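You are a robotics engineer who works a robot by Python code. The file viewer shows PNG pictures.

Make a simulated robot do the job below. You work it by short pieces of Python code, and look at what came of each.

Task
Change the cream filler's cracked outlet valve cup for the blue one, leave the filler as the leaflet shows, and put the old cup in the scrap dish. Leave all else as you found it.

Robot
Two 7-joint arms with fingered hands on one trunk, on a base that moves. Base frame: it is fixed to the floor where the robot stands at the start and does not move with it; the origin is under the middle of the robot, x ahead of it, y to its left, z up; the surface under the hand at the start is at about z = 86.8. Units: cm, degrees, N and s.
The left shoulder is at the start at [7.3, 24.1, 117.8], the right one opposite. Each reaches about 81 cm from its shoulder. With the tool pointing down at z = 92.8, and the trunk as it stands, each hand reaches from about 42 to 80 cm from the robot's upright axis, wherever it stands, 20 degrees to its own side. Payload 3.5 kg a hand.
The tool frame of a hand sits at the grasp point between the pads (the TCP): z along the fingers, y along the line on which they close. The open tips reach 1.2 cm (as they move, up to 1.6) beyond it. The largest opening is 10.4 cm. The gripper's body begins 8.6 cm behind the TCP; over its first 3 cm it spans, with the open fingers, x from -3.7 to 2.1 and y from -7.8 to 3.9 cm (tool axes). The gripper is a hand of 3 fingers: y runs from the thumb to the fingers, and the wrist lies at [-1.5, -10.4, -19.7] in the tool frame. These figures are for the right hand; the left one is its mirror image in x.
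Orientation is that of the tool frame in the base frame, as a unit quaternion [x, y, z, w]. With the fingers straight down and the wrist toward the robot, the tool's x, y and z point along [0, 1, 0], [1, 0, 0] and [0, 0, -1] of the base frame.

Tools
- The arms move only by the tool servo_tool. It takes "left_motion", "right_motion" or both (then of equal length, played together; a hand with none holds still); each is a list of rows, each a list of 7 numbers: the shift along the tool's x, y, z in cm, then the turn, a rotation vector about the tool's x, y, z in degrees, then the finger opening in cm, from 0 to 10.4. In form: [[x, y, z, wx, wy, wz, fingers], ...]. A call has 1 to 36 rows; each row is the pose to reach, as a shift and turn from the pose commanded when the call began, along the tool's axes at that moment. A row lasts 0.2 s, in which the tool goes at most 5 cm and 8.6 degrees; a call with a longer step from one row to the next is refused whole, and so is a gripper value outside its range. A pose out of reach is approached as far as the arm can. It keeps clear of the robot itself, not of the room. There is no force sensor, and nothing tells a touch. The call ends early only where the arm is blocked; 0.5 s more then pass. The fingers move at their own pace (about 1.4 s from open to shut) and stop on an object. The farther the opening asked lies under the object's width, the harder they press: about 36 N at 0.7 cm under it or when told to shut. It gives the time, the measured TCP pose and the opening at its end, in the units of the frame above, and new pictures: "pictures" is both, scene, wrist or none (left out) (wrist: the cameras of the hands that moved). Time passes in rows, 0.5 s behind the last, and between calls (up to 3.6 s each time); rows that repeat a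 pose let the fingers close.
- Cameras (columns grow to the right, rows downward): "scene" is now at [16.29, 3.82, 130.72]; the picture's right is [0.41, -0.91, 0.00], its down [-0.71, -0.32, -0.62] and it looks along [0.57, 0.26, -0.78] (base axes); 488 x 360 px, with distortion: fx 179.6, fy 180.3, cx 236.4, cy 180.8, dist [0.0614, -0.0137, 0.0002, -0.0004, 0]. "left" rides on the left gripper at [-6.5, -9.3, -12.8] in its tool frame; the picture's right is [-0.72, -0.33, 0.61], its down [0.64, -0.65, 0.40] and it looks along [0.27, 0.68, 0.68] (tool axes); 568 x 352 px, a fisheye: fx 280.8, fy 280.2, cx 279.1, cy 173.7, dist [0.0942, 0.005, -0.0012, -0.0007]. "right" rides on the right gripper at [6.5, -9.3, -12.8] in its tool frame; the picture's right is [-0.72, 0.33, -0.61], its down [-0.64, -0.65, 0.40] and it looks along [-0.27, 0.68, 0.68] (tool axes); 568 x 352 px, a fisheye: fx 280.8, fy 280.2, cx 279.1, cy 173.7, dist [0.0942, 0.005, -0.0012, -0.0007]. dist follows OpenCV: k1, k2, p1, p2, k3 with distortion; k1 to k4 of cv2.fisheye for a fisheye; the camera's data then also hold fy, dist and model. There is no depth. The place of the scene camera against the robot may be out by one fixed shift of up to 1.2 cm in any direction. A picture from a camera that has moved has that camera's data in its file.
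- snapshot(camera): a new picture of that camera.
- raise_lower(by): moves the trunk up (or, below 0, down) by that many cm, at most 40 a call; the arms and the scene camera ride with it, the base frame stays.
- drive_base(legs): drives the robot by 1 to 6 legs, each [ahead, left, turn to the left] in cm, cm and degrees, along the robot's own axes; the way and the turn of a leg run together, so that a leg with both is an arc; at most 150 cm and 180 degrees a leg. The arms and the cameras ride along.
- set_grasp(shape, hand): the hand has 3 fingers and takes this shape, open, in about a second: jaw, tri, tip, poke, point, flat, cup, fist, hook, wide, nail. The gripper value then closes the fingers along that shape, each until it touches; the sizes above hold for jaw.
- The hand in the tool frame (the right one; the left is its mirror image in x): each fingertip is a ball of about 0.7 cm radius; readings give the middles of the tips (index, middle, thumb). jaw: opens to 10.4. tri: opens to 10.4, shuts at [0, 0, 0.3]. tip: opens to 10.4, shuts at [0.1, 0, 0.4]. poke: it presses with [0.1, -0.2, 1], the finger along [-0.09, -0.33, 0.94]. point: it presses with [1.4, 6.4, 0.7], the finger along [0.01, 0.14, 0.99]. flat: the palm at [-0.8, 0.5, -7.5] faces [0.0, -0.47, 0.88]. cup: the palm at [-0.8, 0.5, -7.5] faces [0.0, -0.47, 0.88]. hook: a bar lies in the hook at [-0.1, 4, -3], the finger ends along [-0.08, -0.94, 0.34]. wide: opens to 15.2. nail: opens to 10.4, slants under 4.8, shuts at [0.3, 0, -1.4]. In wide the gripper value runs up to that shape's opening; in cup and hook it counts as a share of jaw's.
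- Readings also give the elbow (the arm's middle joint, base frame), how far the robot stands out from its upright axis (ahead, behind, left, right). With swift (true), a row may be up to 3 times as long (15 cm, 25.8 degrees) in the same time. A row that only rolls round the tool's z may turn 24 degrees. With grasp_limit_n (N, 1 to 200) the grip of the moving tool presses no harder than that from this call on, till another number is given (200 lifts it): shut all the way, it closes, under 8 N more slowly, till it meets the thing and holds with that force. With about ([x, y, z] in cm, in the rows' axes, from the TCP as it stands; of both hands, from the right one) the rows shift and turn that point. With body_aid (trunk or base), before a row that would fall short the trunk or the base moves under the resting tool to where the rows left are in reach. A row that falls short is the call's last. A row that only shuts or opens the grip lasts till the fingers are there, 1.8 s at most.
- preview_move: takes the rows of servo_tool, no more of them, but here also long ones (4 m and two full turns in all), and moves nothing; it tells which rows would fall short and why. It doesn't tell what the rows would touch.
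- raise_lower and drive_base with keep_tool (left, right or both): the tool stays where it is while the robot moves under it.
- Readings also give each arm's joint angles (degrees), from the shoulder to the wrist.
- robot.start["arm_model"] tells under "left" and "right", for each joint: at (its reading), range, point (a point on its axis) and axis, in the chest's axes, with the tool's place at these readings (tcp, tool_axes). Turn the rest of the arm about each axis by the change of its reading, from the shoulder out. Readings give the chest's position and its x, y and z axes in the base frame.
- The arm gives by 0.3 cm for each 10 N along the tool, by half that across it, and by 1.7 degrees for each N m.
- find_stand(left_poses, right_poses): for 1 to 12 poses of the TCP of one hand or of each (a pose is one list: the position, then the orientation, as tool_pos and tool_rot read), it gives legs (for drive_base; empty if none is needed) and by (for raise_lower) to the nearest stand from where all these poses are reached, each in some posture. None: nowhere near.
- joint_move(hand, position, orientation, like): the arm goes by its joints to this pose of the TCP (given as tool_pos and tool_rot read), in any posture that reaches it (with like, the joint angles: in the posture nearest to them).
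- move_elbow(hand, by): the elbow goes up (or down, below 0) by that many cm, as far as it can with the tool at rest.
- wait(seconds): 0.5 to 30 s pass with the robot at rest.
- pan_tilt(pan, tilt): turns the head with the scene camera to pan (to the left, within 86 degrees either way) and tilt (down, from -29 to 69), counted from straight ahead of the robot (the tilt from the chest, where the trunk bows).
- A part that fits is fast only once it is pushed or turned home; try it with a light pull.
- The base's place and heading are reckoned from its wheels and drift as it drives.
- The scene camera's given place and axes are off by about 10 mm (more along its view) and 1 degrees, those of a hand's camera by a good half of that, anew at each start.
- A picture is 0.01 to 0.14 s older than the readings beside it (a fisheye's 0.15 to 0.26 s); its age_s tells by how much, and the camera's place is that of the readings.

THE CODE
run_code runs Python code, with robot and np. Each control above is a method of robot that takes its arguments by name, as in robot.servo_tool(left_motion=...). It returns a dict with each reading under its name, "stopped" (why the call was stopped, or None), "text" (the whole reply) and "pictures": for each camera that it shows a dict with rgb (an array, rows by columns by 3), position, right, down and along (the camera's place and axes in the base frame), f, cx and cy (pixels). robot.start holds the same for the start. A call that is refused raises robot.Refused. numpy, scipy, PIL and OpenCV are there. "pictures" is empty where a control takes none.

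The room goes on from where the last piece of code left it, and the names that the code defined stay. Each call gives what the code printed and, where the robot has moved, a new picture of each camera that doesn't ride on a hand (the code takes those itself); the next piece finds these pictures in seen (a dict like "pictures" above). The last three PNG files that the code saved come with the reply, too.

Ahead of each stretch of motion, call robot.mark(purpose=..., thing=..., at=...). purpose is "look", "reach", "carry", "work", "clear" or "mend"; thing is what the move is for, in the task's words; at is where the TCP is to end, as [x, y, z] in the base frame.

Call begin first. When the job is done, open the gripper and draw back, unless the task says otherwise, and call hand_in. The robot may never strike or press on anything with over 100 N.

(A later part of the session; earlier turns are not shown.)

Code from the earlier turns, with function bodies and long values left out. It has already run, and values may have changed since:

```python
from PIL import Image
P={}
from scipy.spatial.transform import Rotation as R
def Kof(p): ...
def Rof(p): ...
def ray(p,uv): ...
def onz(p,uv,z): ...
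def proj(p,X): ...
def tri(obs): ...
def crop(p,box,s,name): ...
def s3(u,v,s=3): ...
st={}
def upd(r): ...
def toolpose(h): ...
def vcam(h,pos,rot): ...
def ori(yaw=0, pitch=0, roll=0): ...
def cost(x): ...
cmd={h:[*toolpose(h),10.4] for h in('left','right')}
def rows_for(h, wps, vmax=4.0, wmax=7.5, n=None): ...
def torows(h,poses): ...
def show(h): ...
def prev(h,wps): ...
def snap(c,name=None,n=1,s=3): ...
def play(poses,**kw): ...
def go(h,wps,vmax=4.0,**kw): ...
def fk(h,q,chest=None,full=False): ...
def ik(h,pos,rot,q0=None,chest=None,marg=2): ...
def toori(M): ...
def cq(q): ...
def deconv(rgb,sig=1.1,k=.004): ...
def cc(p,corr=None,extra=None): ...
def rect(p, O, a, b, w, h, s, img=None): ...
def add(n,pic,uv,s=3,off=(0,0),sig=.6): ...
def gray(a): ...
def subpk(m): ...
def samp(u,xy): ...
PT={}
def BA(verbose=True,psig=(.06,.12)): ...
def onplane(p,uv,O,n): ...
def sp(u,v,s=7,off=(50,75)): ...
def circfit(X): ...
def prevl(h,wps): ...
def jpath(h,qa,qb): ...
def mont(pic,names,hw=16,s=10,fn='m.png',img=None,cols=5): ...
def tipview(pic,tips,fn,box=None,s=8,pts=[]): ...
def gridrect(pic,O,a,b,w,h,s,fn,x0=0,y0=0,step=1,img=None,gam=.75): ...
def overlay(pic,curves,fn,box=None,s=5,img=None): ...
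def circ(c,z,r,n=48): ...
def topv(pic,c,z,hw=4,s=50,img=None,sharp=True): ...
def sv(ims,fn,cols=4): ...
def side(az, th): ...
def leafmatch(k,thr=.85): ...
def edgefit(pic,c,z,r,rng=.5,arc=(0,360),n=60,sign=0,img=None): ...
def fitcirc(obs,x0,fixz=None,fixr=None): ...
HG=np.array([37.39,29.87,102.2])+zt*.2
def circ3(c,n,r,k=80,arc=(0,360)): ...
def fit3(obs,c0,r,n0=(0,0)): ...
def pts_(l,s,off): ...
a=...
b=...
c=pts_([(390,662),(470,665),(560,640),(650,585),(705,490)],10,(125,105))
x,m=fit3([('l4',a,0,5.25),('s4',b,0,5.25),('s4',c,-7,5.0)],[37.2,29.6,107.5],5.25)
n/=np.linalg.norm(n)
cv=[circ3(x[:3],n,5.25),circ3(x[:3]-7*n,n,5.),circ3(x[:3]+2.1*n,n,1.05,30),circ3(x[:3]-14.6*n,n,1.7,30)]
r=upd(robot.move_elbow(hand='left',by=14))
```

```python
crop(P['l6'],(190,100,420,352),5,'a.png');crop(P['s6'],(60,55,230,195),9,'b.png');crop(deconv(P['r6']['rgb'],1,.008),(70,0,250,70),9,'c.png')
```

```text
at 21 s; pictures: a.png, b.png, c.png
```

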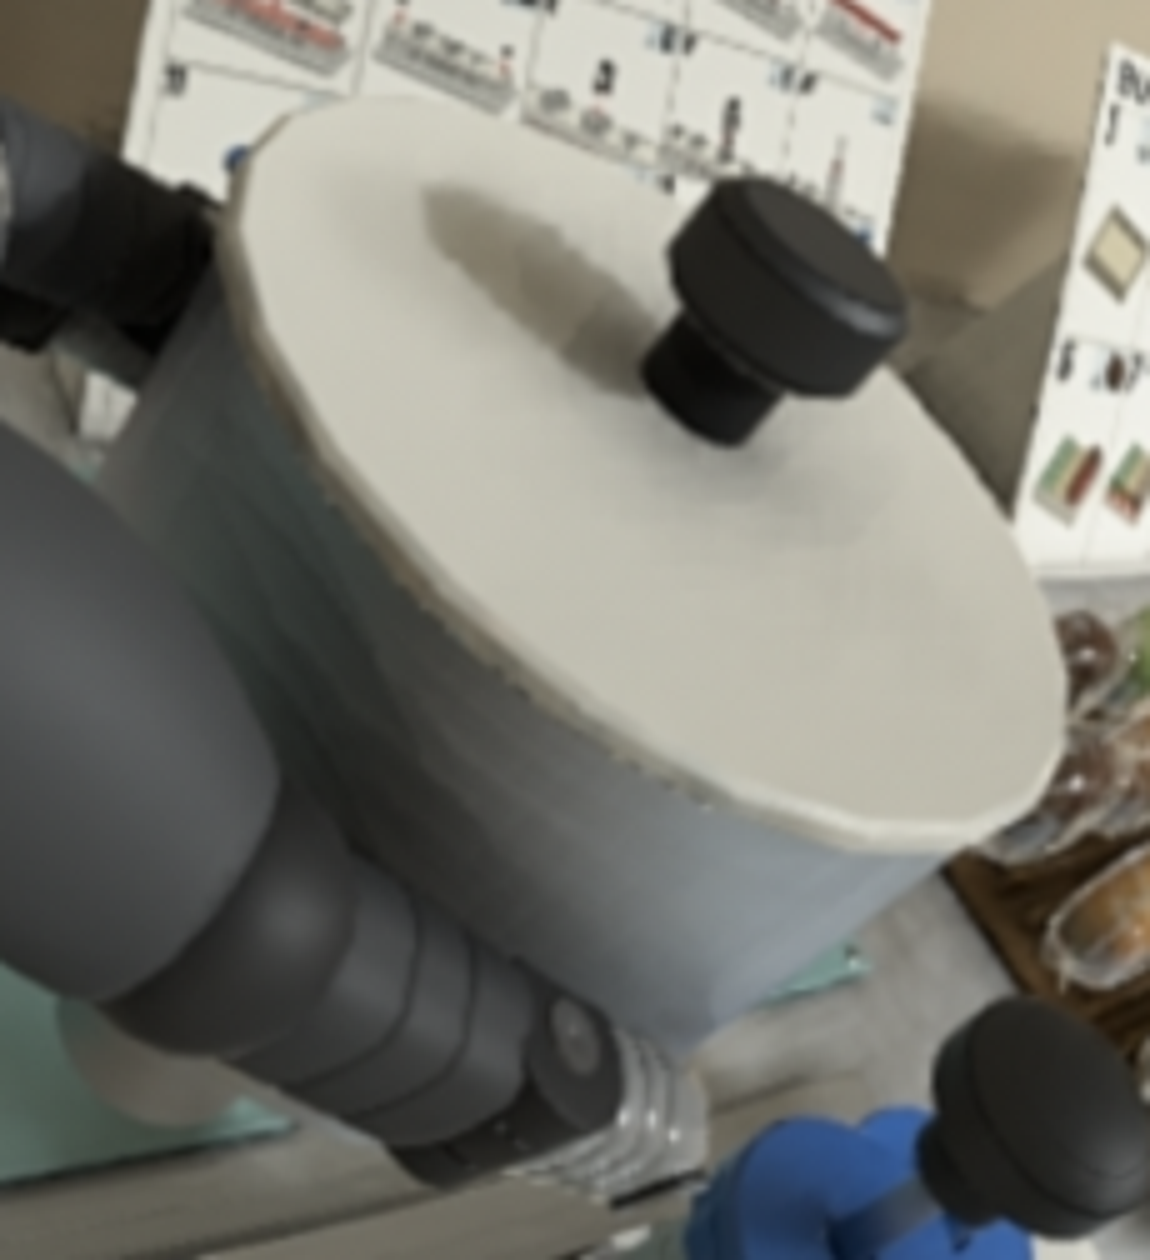

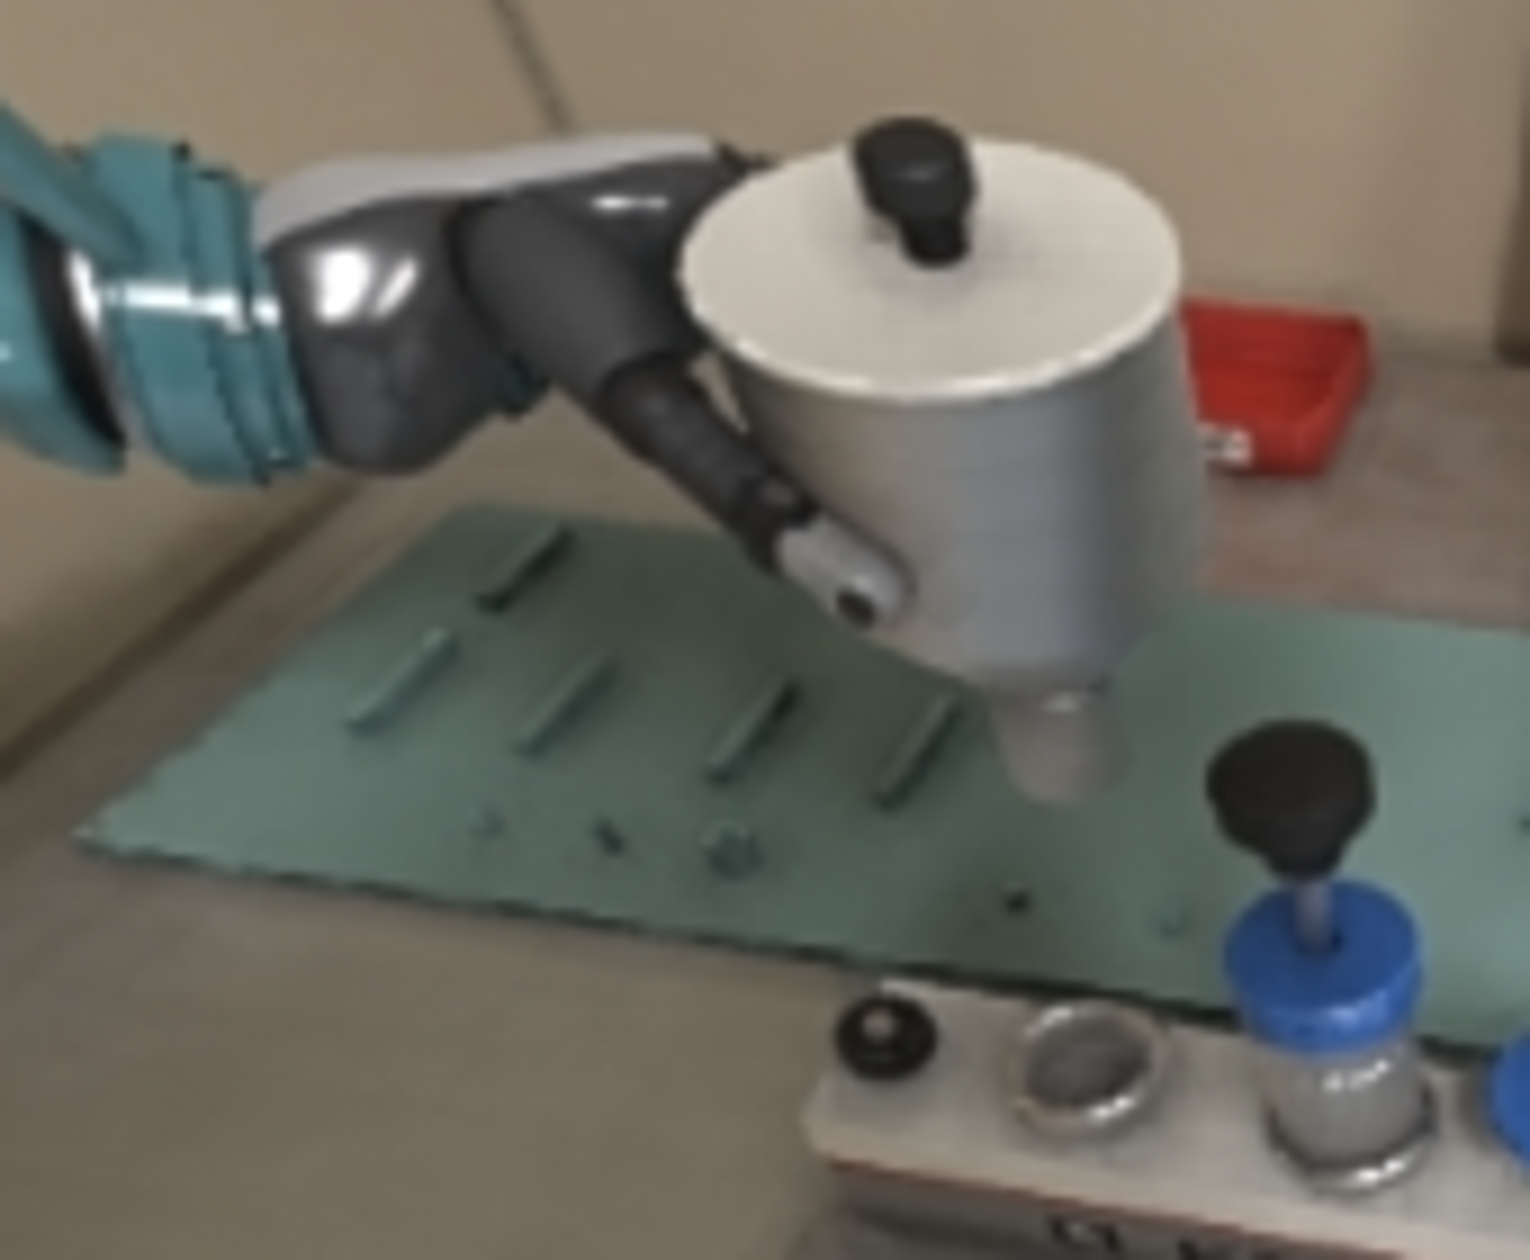

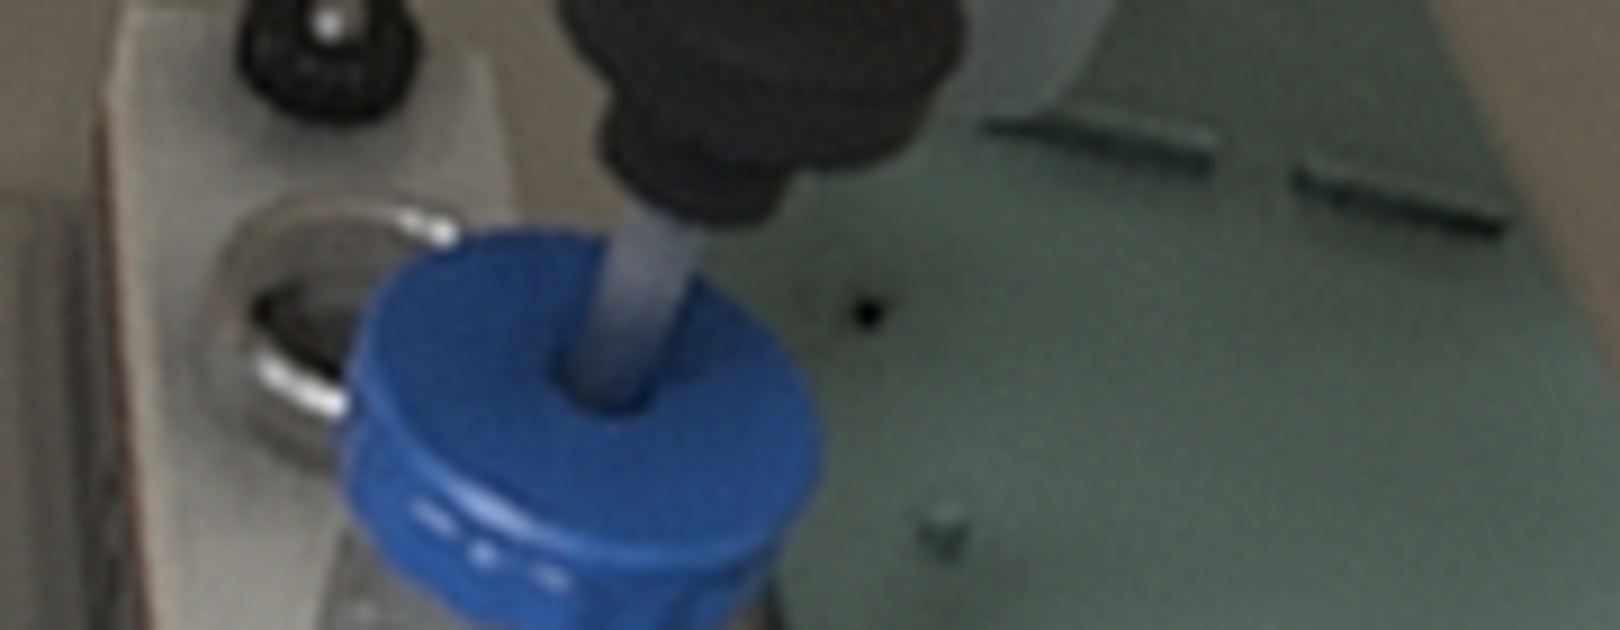

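```python
leafmatch('l6');leafmatch('l2');leafmatch('s6')
so=(60,55)
add('studL','s6',(880,1022),9,so);add('studL','l2',(458,906));add('studL','l0',(267,1228),6,(330,0));add('studL','r6',(327,15),9,(70,0),sig=1)
add('pegL','s6',(1016,897),9,so);add('pegL','l6',(353,933));add('pinL','l6',(513,922));add('pegL','r6',(868,305),9,(70,0));add('pinL','r6',(944,522),9,(70,0))
add('sockL','s6',(727,838),9,so);add('matstudNR','l6',(850,958),5,(190,100),sig=1)
add('studR','l2',(1183,792),sig=.8);add('plNR','l2',(1215,859),sig=.8);add('baseNR','l2',(1186,971),sig=.8)
add('leafTL','l6',(708,74));add('leafTL','r6',(1255,139))
for n,uv in dict(studR=(457,625),baseNR=(271,794),matstudNR=(676,760),cuptop=(736,589),smallring=(763,473),noztip=(460,293)).items(): add(n,'r6',uv)
BA()
o=(190,100)
a=pts_([(260,145),(340,100),(430,98),(520,125),(640,180),(950,450),(1040,580),(1065,690),(1050,765),(245,250),(280,370),(360,500),(470,630),(580,715),(720,790),(860,825)],5,o)
an=pts_([(57,1025),(75,1070),(120,1110),(180,1126),(222,1112)],5,o)
b=pts_([(682,275),(705,212),(780,165),(990,140),(1100,168),(1165,220),(1182,270),(1150,330),(1060,375),(930,385),(800,372)],9,so)
bn=pts_([(1005,770),(1030,795),(1075,802),(1112,785)],9,so)
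rn=pts_([(1060,98),(1020,113),(970,118)],9,(70,0))
for Lh,rn_ in[(14.6,1.65),(14.8,1.65),(15,1.65),(14.4,1.65)]:
    x,m=fit3([('l6',a,0,5.25),('s6',b,0,5.25),('l6',an,-Lh,rn_),('s6',bn,-Lh,rn_),('r6',rn,-Lh,rn_)],[44,33,113],5.25);n=np.array([x[3],x[4],1]);n/=np.linalg.norm(n);print(Lh,x,m,np.degrees(x[3:]),x[:3]-Lh*n)
Lh=14.7
x,m=fit3([('l6',a,0,5.25),('s6',b,0,5.25),('l6',an,-Lh,rn_),('s6',bn,-Lh,rn_),('r6',rn,-Lh,rn_)],[44,33,113],5.25);n=np.array([x[3],x[4],1]);n/=np.linalg.norm(n)
cv=[circ3(x[:3],n,5.25),circ3(x[:3]-7*n,n,5.),circ3(x[:3]+2.1*n,n,1.05,30),circ3(x[:3]-Lh*n,n,1.65,30)]
Image.fromarray(np.hstack([overlay('l6',cv,None,(180,100,420,350),4),overlay('s6',cv,None,(125,60,225,160),10)])).save('a.png')
```

```text
l6 10 leaflet matches
l2 17 leaflet matches
s6 17 leaflet matches
cost 112.80532871757185 615
{'scene': array([-0.03,  1.53,  0.02, -0.21, -0.02, -0.27]), 'left': array([ 0.51, -0.03, -0.4 , -0.04, -0.4 ,  0.79]), 'right': array([ 0.74,  0.22,  0.06,  0.  ,  0.55, -0.33])} [0.2  0.2  0.2  0.19 0.18 0.17 0.18 0.15 0.15 0.16 0.18 0.17 0.09 0.12 0.15 0.15 0.14 0.16]
l0 rms 0.40 [ 0.   -0.01  0.02  0.02  0.01  0.01] []
l1 rms 0.35 [-0.03  0.    0.07 -0.32 -0.26  0.53] []
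l2 rms 0.26 [ 0.   -0.02 -0.05  0.16  0.09 -0.2 ] []
l6 rms 0.34 [ 0.03  0.02 -0.04  0.14  0.14 -0.28] []
r0 rms 0.46 [ 0.06  0.03 -0.04  0.02  0.    0.1 ] [('matFR', [2.1, -1.9])]
r1 rms 0.26 [-0.05 -0.04  0.07 -0.02 -0.05  0.12] []
r2 rms 0.26 [ 0.02 -0.   -0.06  0.11  0.03 -0.4 ] []
r3 rms 0.69 [ 0.01  0.01  0.02 -0.05  0.12  0.08] [('plNR', [1.7, -1.6])]
r6 rms 0.31 [-0.01 -0.    0.02 -0.06 -0.07  0.08] []
s0 rms 0.07 [ 0.  0.  0.  0.  0. -0.] []
s1 rms 0.39 [ 0.   -0.    0.    0.   -0.01 -0.01] [('plNR', [0.5, -2.2])]
s6 rms 0.12 [-0.    0.01 -0.01 -0.01  0.    0.  ] []
matstudFR [75.82  9.6  86.58] [0.19 0.11 0.26]
matstudNR [53.7   4.14 86.58] [0.15 0.09 0.25]
bigring [69.82 13.68 88.48] [0.17 0.11 0.22]
smallring [61.26 18.74 87.21] [0.17 0.13 0.23]
cuptop [56.36 11.01 89.68] [0.16 0.11 0.25]
pegR [56.88  8.82 86.81] [0.3  0.14 0.49]
pinR [59.54 26.16 87.08] [0.19 0.14 0.2 ]
studR [42.41  7.84 94.11] [0.11 0.09 0.17]
plNR [39.92  5.54 92.4 ] [0.11 0.1  0.18]
plFR [45.6   6.94 92.42] [0.12 0.1  0.19]
baseNR [37.26  3.9  87.25] [0.11 0.1  0.19]
baseNL [29.42 37.22 87.26] [0.17 0.18 0.19]
matNR [53.11  3.34 86.67] [0.15 0.1  0.24]
matFR [76.58  9.   86.66] [0.19 0.11 0.25]
lidknob [ 37.38  29.72 108.99] [0.21 0.17 0.16]
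sockL [44.94 53.07 87.52] [0.49 0.52 0.62]
pegL [47.38 41.99 86.85] [0.2  0.16 0.18]
pinL [48.65 36.   87.15] [0.18 0.13 0.17]
dishFR [77.01 46.85 87.75] [0.99 0.53 0.64]
dishBR [87.34 49.11 89.46] [1.18 0.61 0.62]
noztip [ 40.78  14.93 101.04] [0.14 0.21 0.27]
baseFR [49.19  6.65 86.55] [0.24 0.13 0.61]
leafTL [ 87.7   35.17 112.57] [0.28 0.15 0.15]
leafBLc [73.13 31.5  86.24] [0.29 0.26 0.32]
leafBRc [82.95 -9.47 86.68] [0.32 0.16 0.32]
studL [35.88 35.81 93.93] [0.18 0.14 0.18]
14.6 [ 43.59  32.31 112.95  -0.03  -0.09] 0.056613471915426435 [-1.79 -4.95] [44.05 33.57 98.41]
14.8 [ 43.59  32.31 112.95  -0.03  -0.08] 0.05860270213941428 [-1.83 -4.86] [44.06 33.56 98.21]
15 [ 43.62  32.29 112.94  -0.03  -0.08] 0.050862976400985395 [-1.91 -4.68] [44.12 33.51 97.99]
14.4 [ 43.6   32.31 112.94  -0.03  -0.08] 0.07183638188352622 [-1.74 -4.86] [44.03 33.52 98.6 ]
at 21 s; pictures: a.png
```

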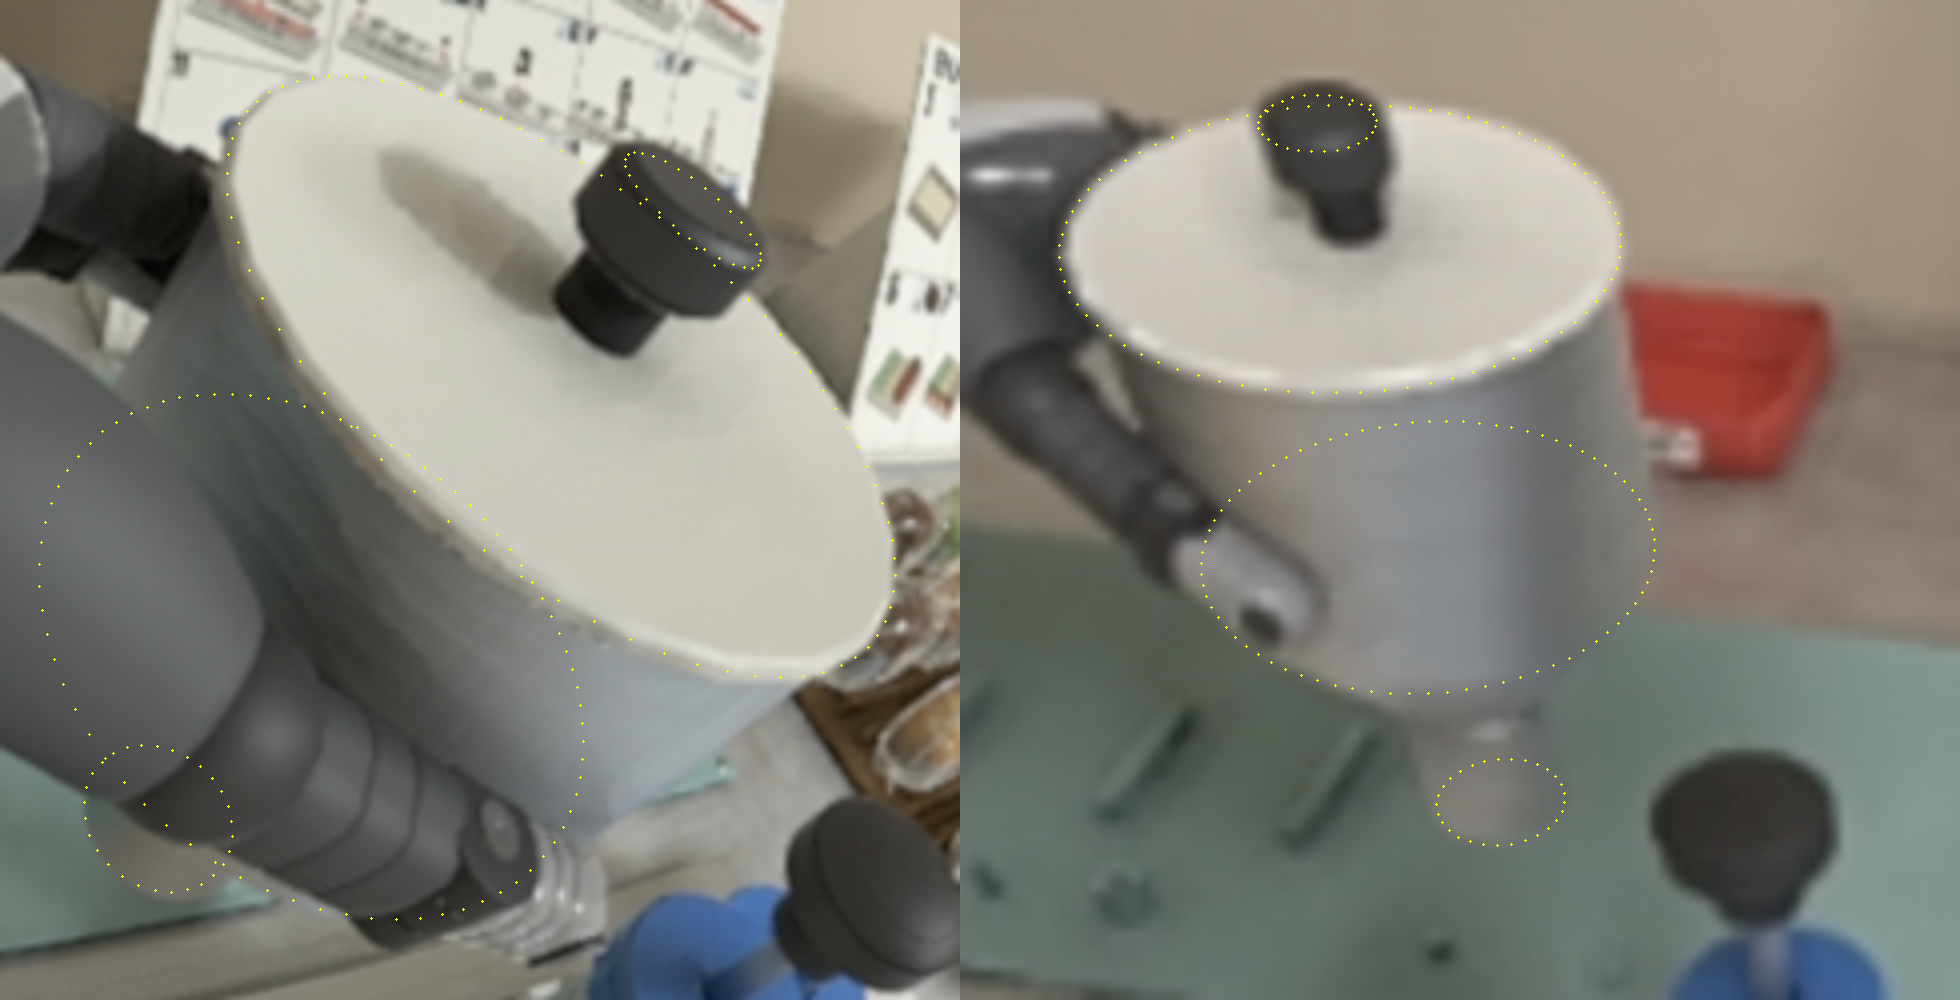

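```python
def align(a,b):
    v=np.cross(a,b);s=np.linalg.norm(v);return R.from_rotvec(v/max(s,1e-9)*np.arctan2(s,a@b))
Z=np.array([0,0,1.])
def Rz(d): return R.from_euler('z',d,degrees=True)
tp,tr=toolpose('left');nb=x[:3]-14.9*n
hop_t=tr.inv().apply(nb-tp);hop_n=tr.inv().apply(n);print(hop_t,hop_n)
Rhl=align(cmd['left'][1].apply(hop_n),Z)*cmd['left'][1]
def hoppose(nbw,yaw): r=Rz(yaw)*Rhl;return np.array(nbw)-r.apply(hop_t),r
RG=PT['bigring'].copy()
p1,r1=hoppose([58,25,97],-4);p2,r2=hoppose([RG[0],RG[1],90],-8);p3,r3=hoppose([RG[0],RG[1],86.8],-8)
print(p1,p2,p3);prev('left',[(p1,r1,None),(p2,r2,None),(p3,r3,None)])
go('left',[(p1,r1,None,3.5)]);print(st['left_elbow'])
q,er=ik('left',p3,r3);p,M,js=fk('left',q,full=True);print(er,q,js[3],js[5])
```

```text
[9.57 0.09 3.26] [-0.95 -0.05 -0.3 ]
[ 58.35  25.29 107.1 ] [ 70.19  13.94 100.1 ] [70.19 13.94 96.9 ]
every row is in reach
left fingertips at the last pose, as now bent (base frame): [[75.6, 13.5, 97.0], [75.3, 14.0, 95.4], [64.5, 13.5, 97.1]]
left pos [ 58.42  25.15 107.17] err [ 0.07 -0.14  0.07] rerr [ 0.42 -0.08  0.06] open 10.05 J [48.8, 61.0, -30.8, 94.8, 111.8, -39.8, 37.6]
[19.74, 49.72, 106.46]
0.0030173136684977873 [ 62.88  25.36 -37.86  51.05 108.9  -44.37  11.87] [ 31.47  35.42 102.66] [ 59.33  32.87 101.83]
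at 23 s; pictures: scene
```

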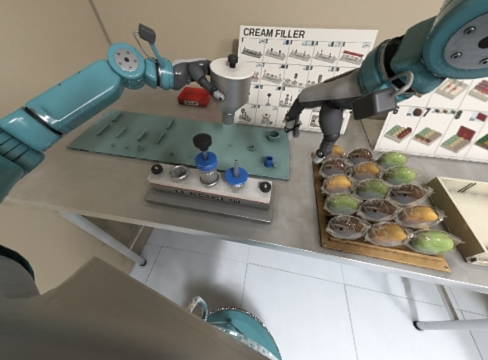

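```python
go('left',[(p2+[0,0,3],r2,None,3.5),(p2,r2,None,1.5)]);print(st['left_elbow'])
snap('left','l7',n=5,s=0);snap('scene','s7',n=8,s=0);snap('right','r7',n=8,s=0)
tp,tr=toolpose('left');nbw=tp+tr.apply(hop_t);print(nbw)
cv=[circ(RG,RG[2],1.8),circ(RG,RG[2],2.3),circ(nbw,nbw[2],1.65,30)]
u=proj(cc('r7'),RG);print(u)
overlay('l7',cv,'a.png',(130,230,310,352),8);overlay('s7',cv,'b.png',(235,80,315,160),12);
```

```text
left pos [ 70.26  13.84 100.16] err [ 0.07 -0.1   0.06] rerr [-0.28  0.01  0.26] open 9.2 J [64.4, 27.1, -37.5, 55.8, 104.9, -44.8, 19.3]
[31.6, 36.26, 103.39]
[69.89 13.52 90.06]
[303.45 185.89]
at 25 s; pictures: scene, a.png, b.png
```

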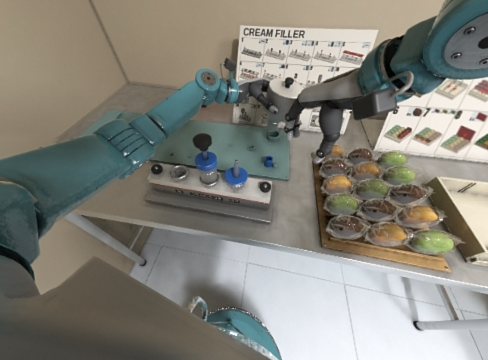

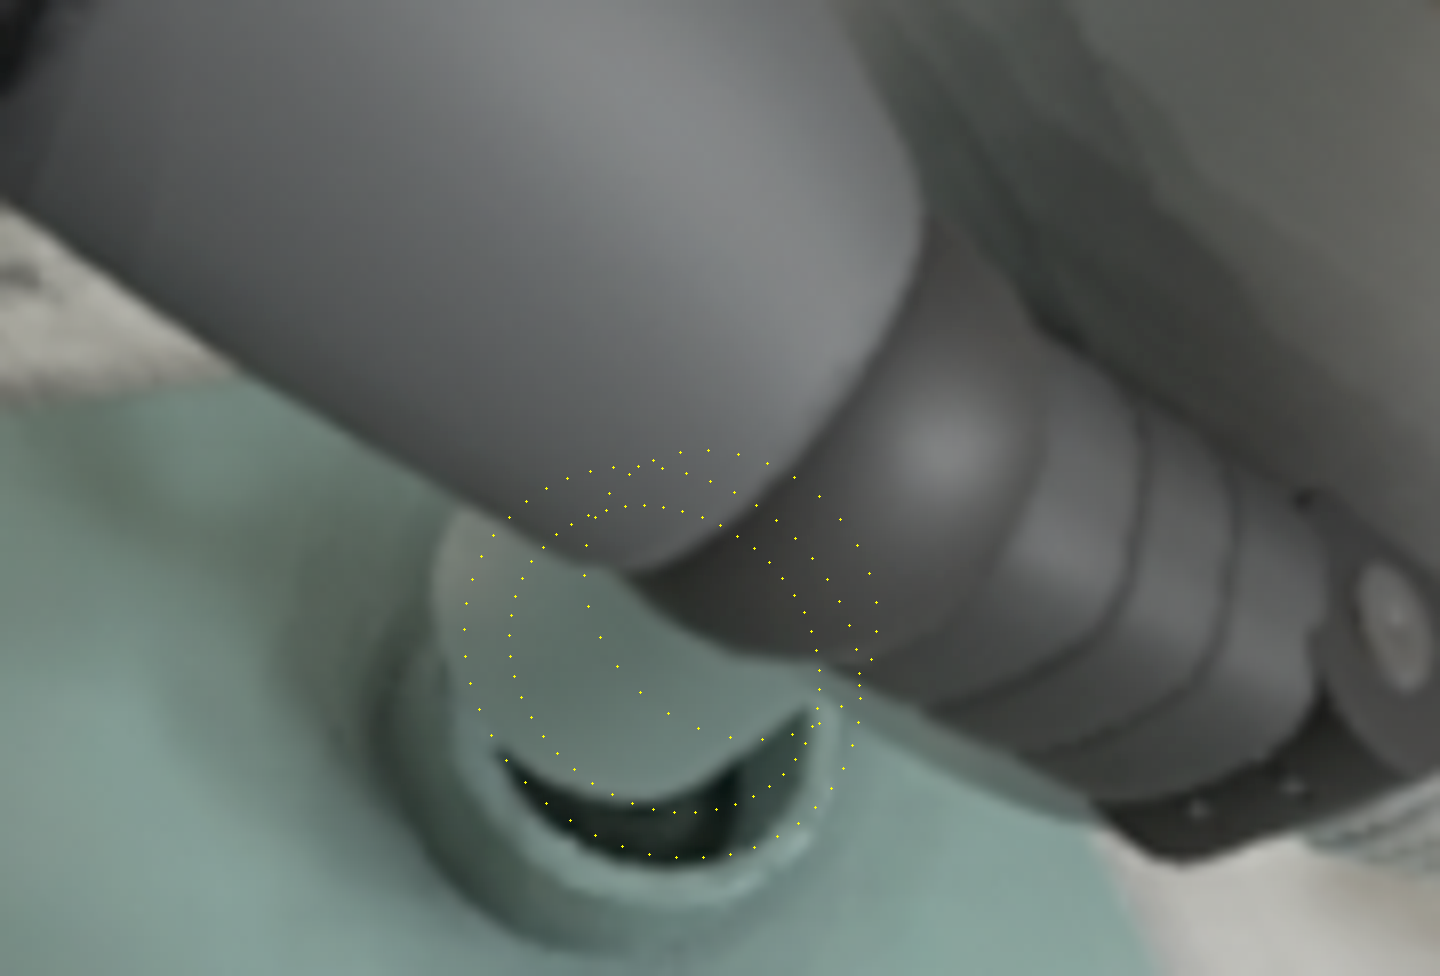

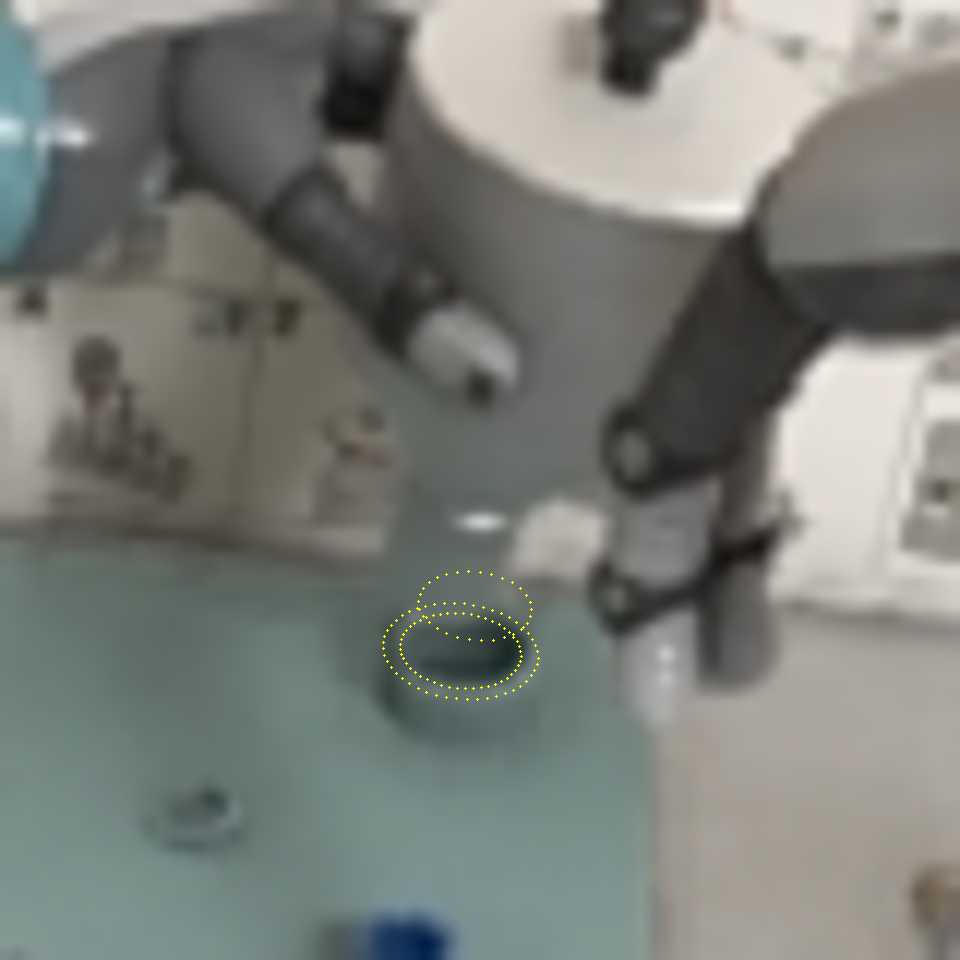

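```python
print(st['left_fingertips'],st['left_opening'])
crop(P['l7'],(130,80,440,352),5,'a.png');crop(P['s7'],(240,65,320,155),12,'b.png');crop(deconv(P['r7']['rgb'],1,.008),(220,80,380,240),7,'c.png')
```

```text
[[-0.53, 5.09, 0.46], [1.13, 5.12, 0.49], [0.06, -5.79, 0.21]] 9.2
at 25 s; pictures: a.png, b.png, c.png
```

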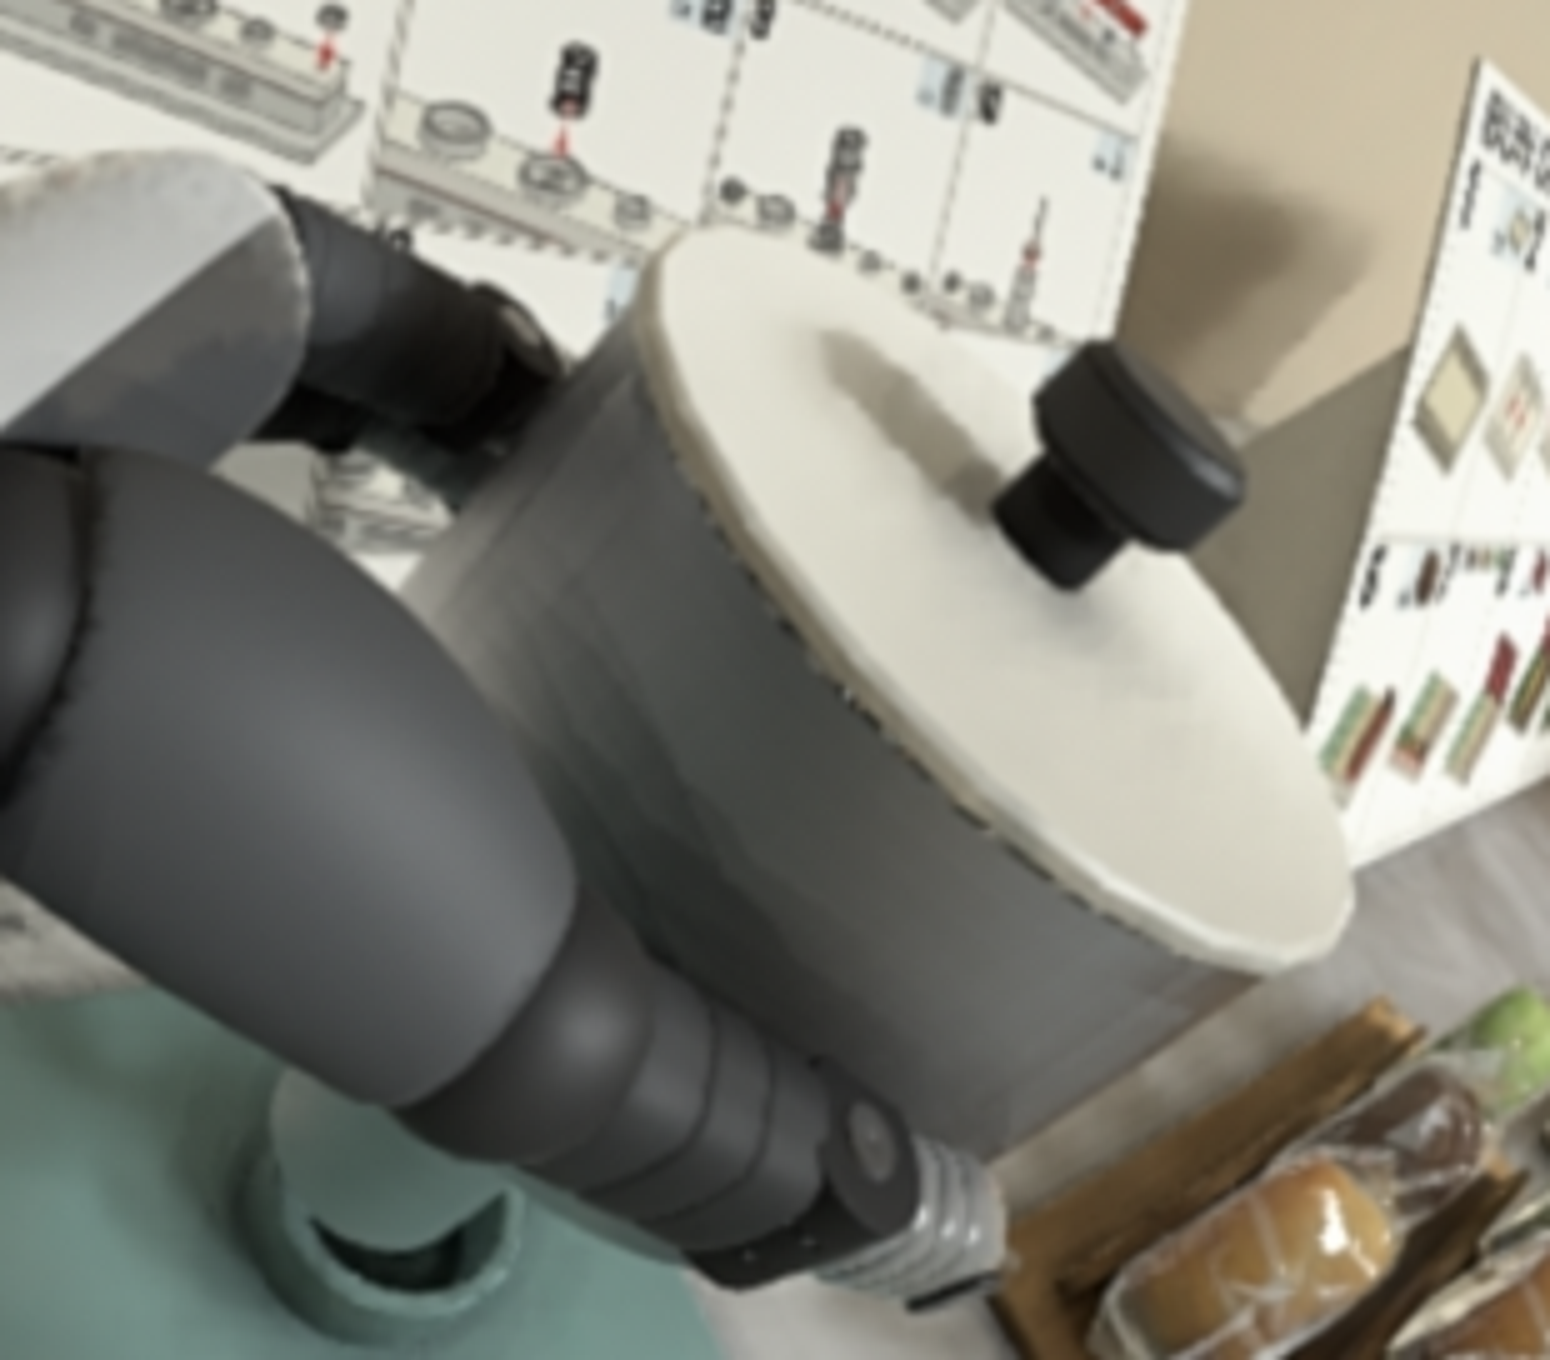

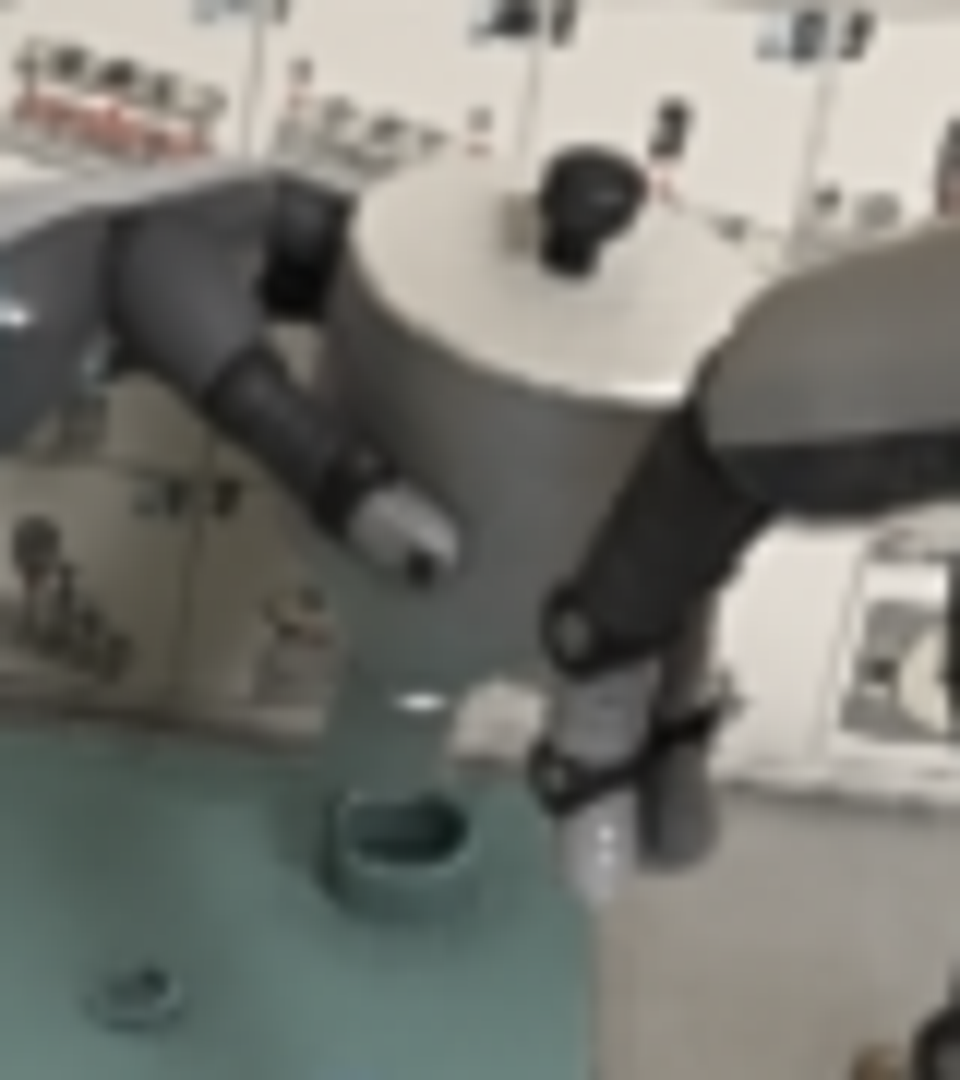

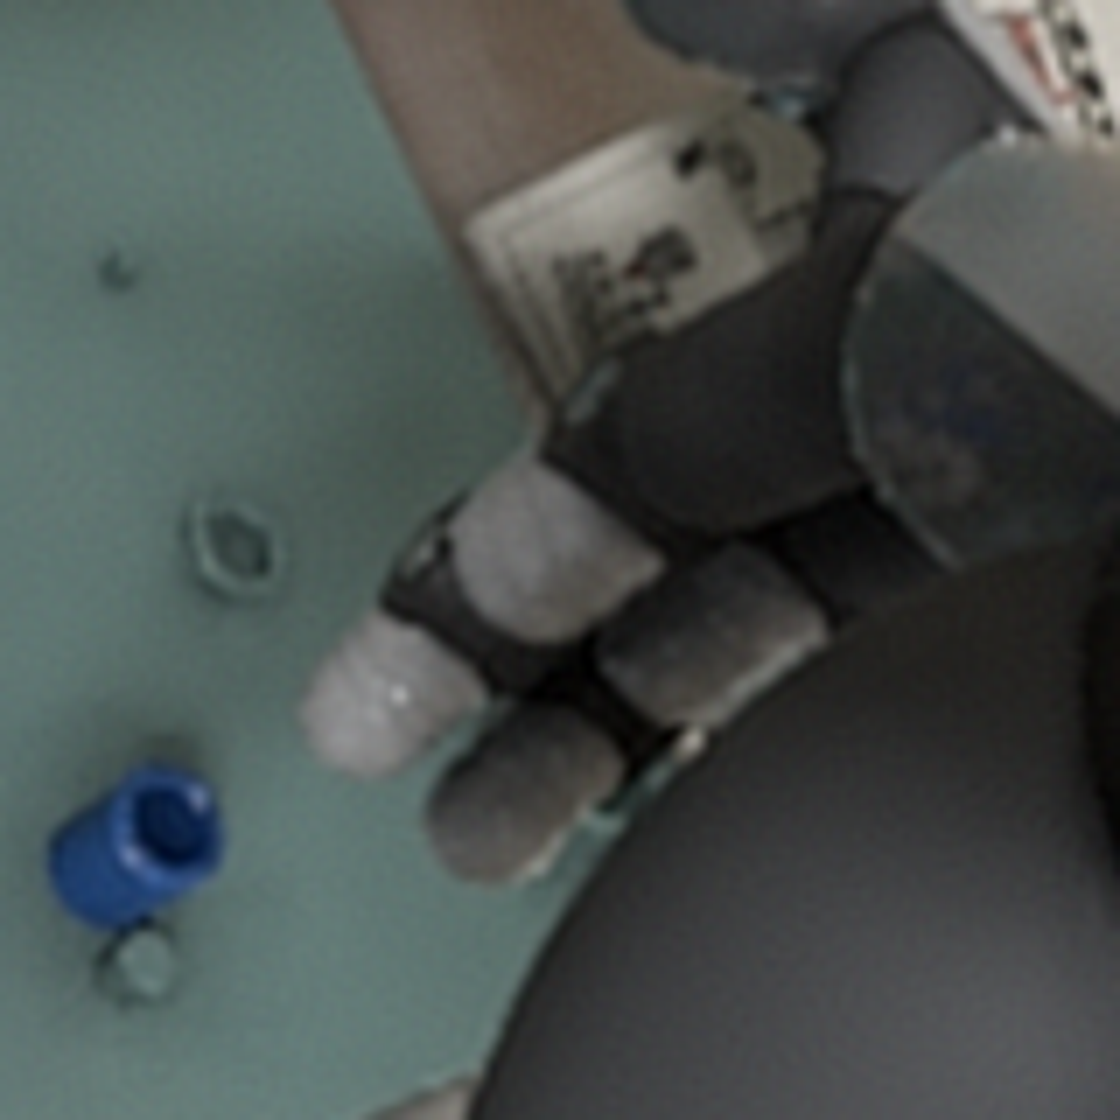

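```python
def hopfit(obs,c0,Lh=14.9):
    x,m=fit3(obs,c0,5.25);n=np.array([x[3],x[4],1]);n/=np.linalg.norm(n);print('lid',x[:3],'lean',np.degrees(np.arctan(x[3:])),'neck',x[:3]-Lh*n,m);return x[:3],n
o=(130,80)
a=pts_([(668,250),(715,226),(790,238),(1230,605),(1305,730),(1345,830),(1353,900),(665,330),(715,460),(810,610),(930,750),(1060,860),(1190,930),(1290,950)],5,o)
an=pts_([(433,590),(445,670),(500,745),(560,783),(640,798),(720,775)],8,(130,230))
b=pts_([(352,235),(375,295),(450,352),(560,388),(660,396),(380,180)],12,(240,65))
ring=pts_([(505,765),(560,828),(630,858),(700,858),(770,828),(808,770)],8,(130,230))
print(fitcirc([('l7',ring)],[69.8,13.7,88.5,1.8],fixz=88.5,fixr=1.8),fitcirc([('l7',ring)],[69.8,13.7,88.5,1.8],fixz=88.5))
c,n=hopfit([('l7',a,0,5.25),('s7',b,0,5.25),('l7',an,-14.9,1.65)],[70,13,105])
c,n=hopfit([('l7',a,0,5.25),('l7',an,-14.9,1.65)],[70,13,105])
cv=[circ3(c,n,5.25),circ3(c-7*n,n,5.),circ3(c+2.1*n,n,1.05,30),circ3(c-14.9*n,n,1.65,30)]
Image.fromarray(np.hstack([overlay('l7',cv,None,(160,100,420,350),4),overlay('s7',cv,None,(235,60,335,160),10)])).save('a.png')
```

```text
(array([69.24, 13.96, 88.5 ,  1.8 ]), np.float64(0.019607434478341013)) (array([69.41, 13.94, 88.5 ,  1.94]), np.float64(0.0010717092968599573))
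lid [ 69.7   12.8  104.56] lean [ 0.95 -8.83] neck [69.45 15.08 89.84] 0.12590820400119132
lid [ 69.63  12.77 104.57] lean [ 0.67 -9.05] neck [69.46 15.12 89.85] 0.07612521913274789
at 25 s; pictures: none, as the robot has not moved
```

```python
leafmatch('l7')
add('bigring','l7',proj(cc('l7'),[69.41,13.94,88.5]),s=0,sig=.8)
BA(psig=(.06,.2),verbose=False);print(PT['bigring'],PT['matNR'],PT['studR'],PT['studL'])
zr=PT['bigring'][2]
print(fitcirc([('l7',ring)],[69.8,13.7,88.5,1.8],fixz=zr))
c,n=hopfit([('l7',a,0,5.25),('s7',b,0,5.25),('l7',an,-14.9,1.65)],[70,13,105])
cv=[circ3(c,n,5.25),circ3(c-7*n,n,5.),circ3(c+2.1*n,n,1.05,30),circ3(c-14.9*n,n,1.65,30),circ(PT['bigring'],zr,1.9)]
Image.fromarray(np.hstack([overlay('l7',cv,None,(160,100,420,350),4),overlay('s7',cv,None,(235,60,335,160),10)])).save('a.png')
```

```text
l7 10 leaflet matches
cost 97.45675398297274 643
{'scene': array([ 0.09,  1.31,  0.21, -0.34,  0.01, -0.28]), 'left': array([ 0.62, -0.23, -0.13, -0.1 , -0.24,  0.54]), 'right': array([ 0.82,  0.18,  0.12, -0.14,  0.49, -0.37])} [0.2  0.19 0.21 0.21 0.21 0.19 0.15 0.13 0.15 0.16 0.17 0.19 0.1  0.12 0.15 0.17 0.15 0.17]
l0 rms 0.40 [-0.01 -0.02  0.01  0.14 -0.04  0.03] []
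l1 rms 0.27 [ 0.   -0.01  0.05 -0.43 -0.35  0.79] []
l2 rms 0.25 [-0.01  0.03 -0.07  0.07  0.08 -0.16] []
l6 rms 0.29 [ 0.01  0.04 -0.06 -0.05  0.15 -0.34] []
l7 rms 0.20 [ 0.02 -0.05  0.07  0.26  0.11 -0.21] []
r0 rms 0.46 [ 0.04  0.01 -0.01  0.06  0.03  0.08] [('matFR', [2.2, -1.9])]
r1 rms 0.30 [-0.05 -0.03  0.07 -0.02 -0.06  0.05] []
r2 rms 0.20 [ 0.02  0.02 -0.12  0.08  0.03 -0.53] []
r3 rms 0.70 [ 0.    0.01  0.03 -0.05  0.16  0.16] [('plNR', [1.8, -1.6])]
r6 rms 0.31 [ 0.01 -0.01  0.03 -0.09 -0.07  0.17] []
s0 rms 0.06 [ 0.    0.    0.   -0.01  0.01 -0.01] []
s1 rms 0.38 [ 0.   -0.    0.   -0.   -0.01  0.  ] [('plNR', [0.5, -2.2])]
s6 rms 0.11 [-0.    0.01 -0.   -0.02  0.01 -0.01] []
[69.73 13.53 88.64] [53.12  3.28 86.77] [42.45  7.77 94.3 ] [36.03 35.57 94.05]
(array([69.81, 13.5 , 88.5 ,  1.95]), np.float64(0.0006695173260455052))
lid [ 70.    12.47 104.75] lean [ 0.64 -8.55] neck [69.84 14.69 90.01] 0.06733202329783196
at 25 s; pictures: none, as the robot has not moved
```

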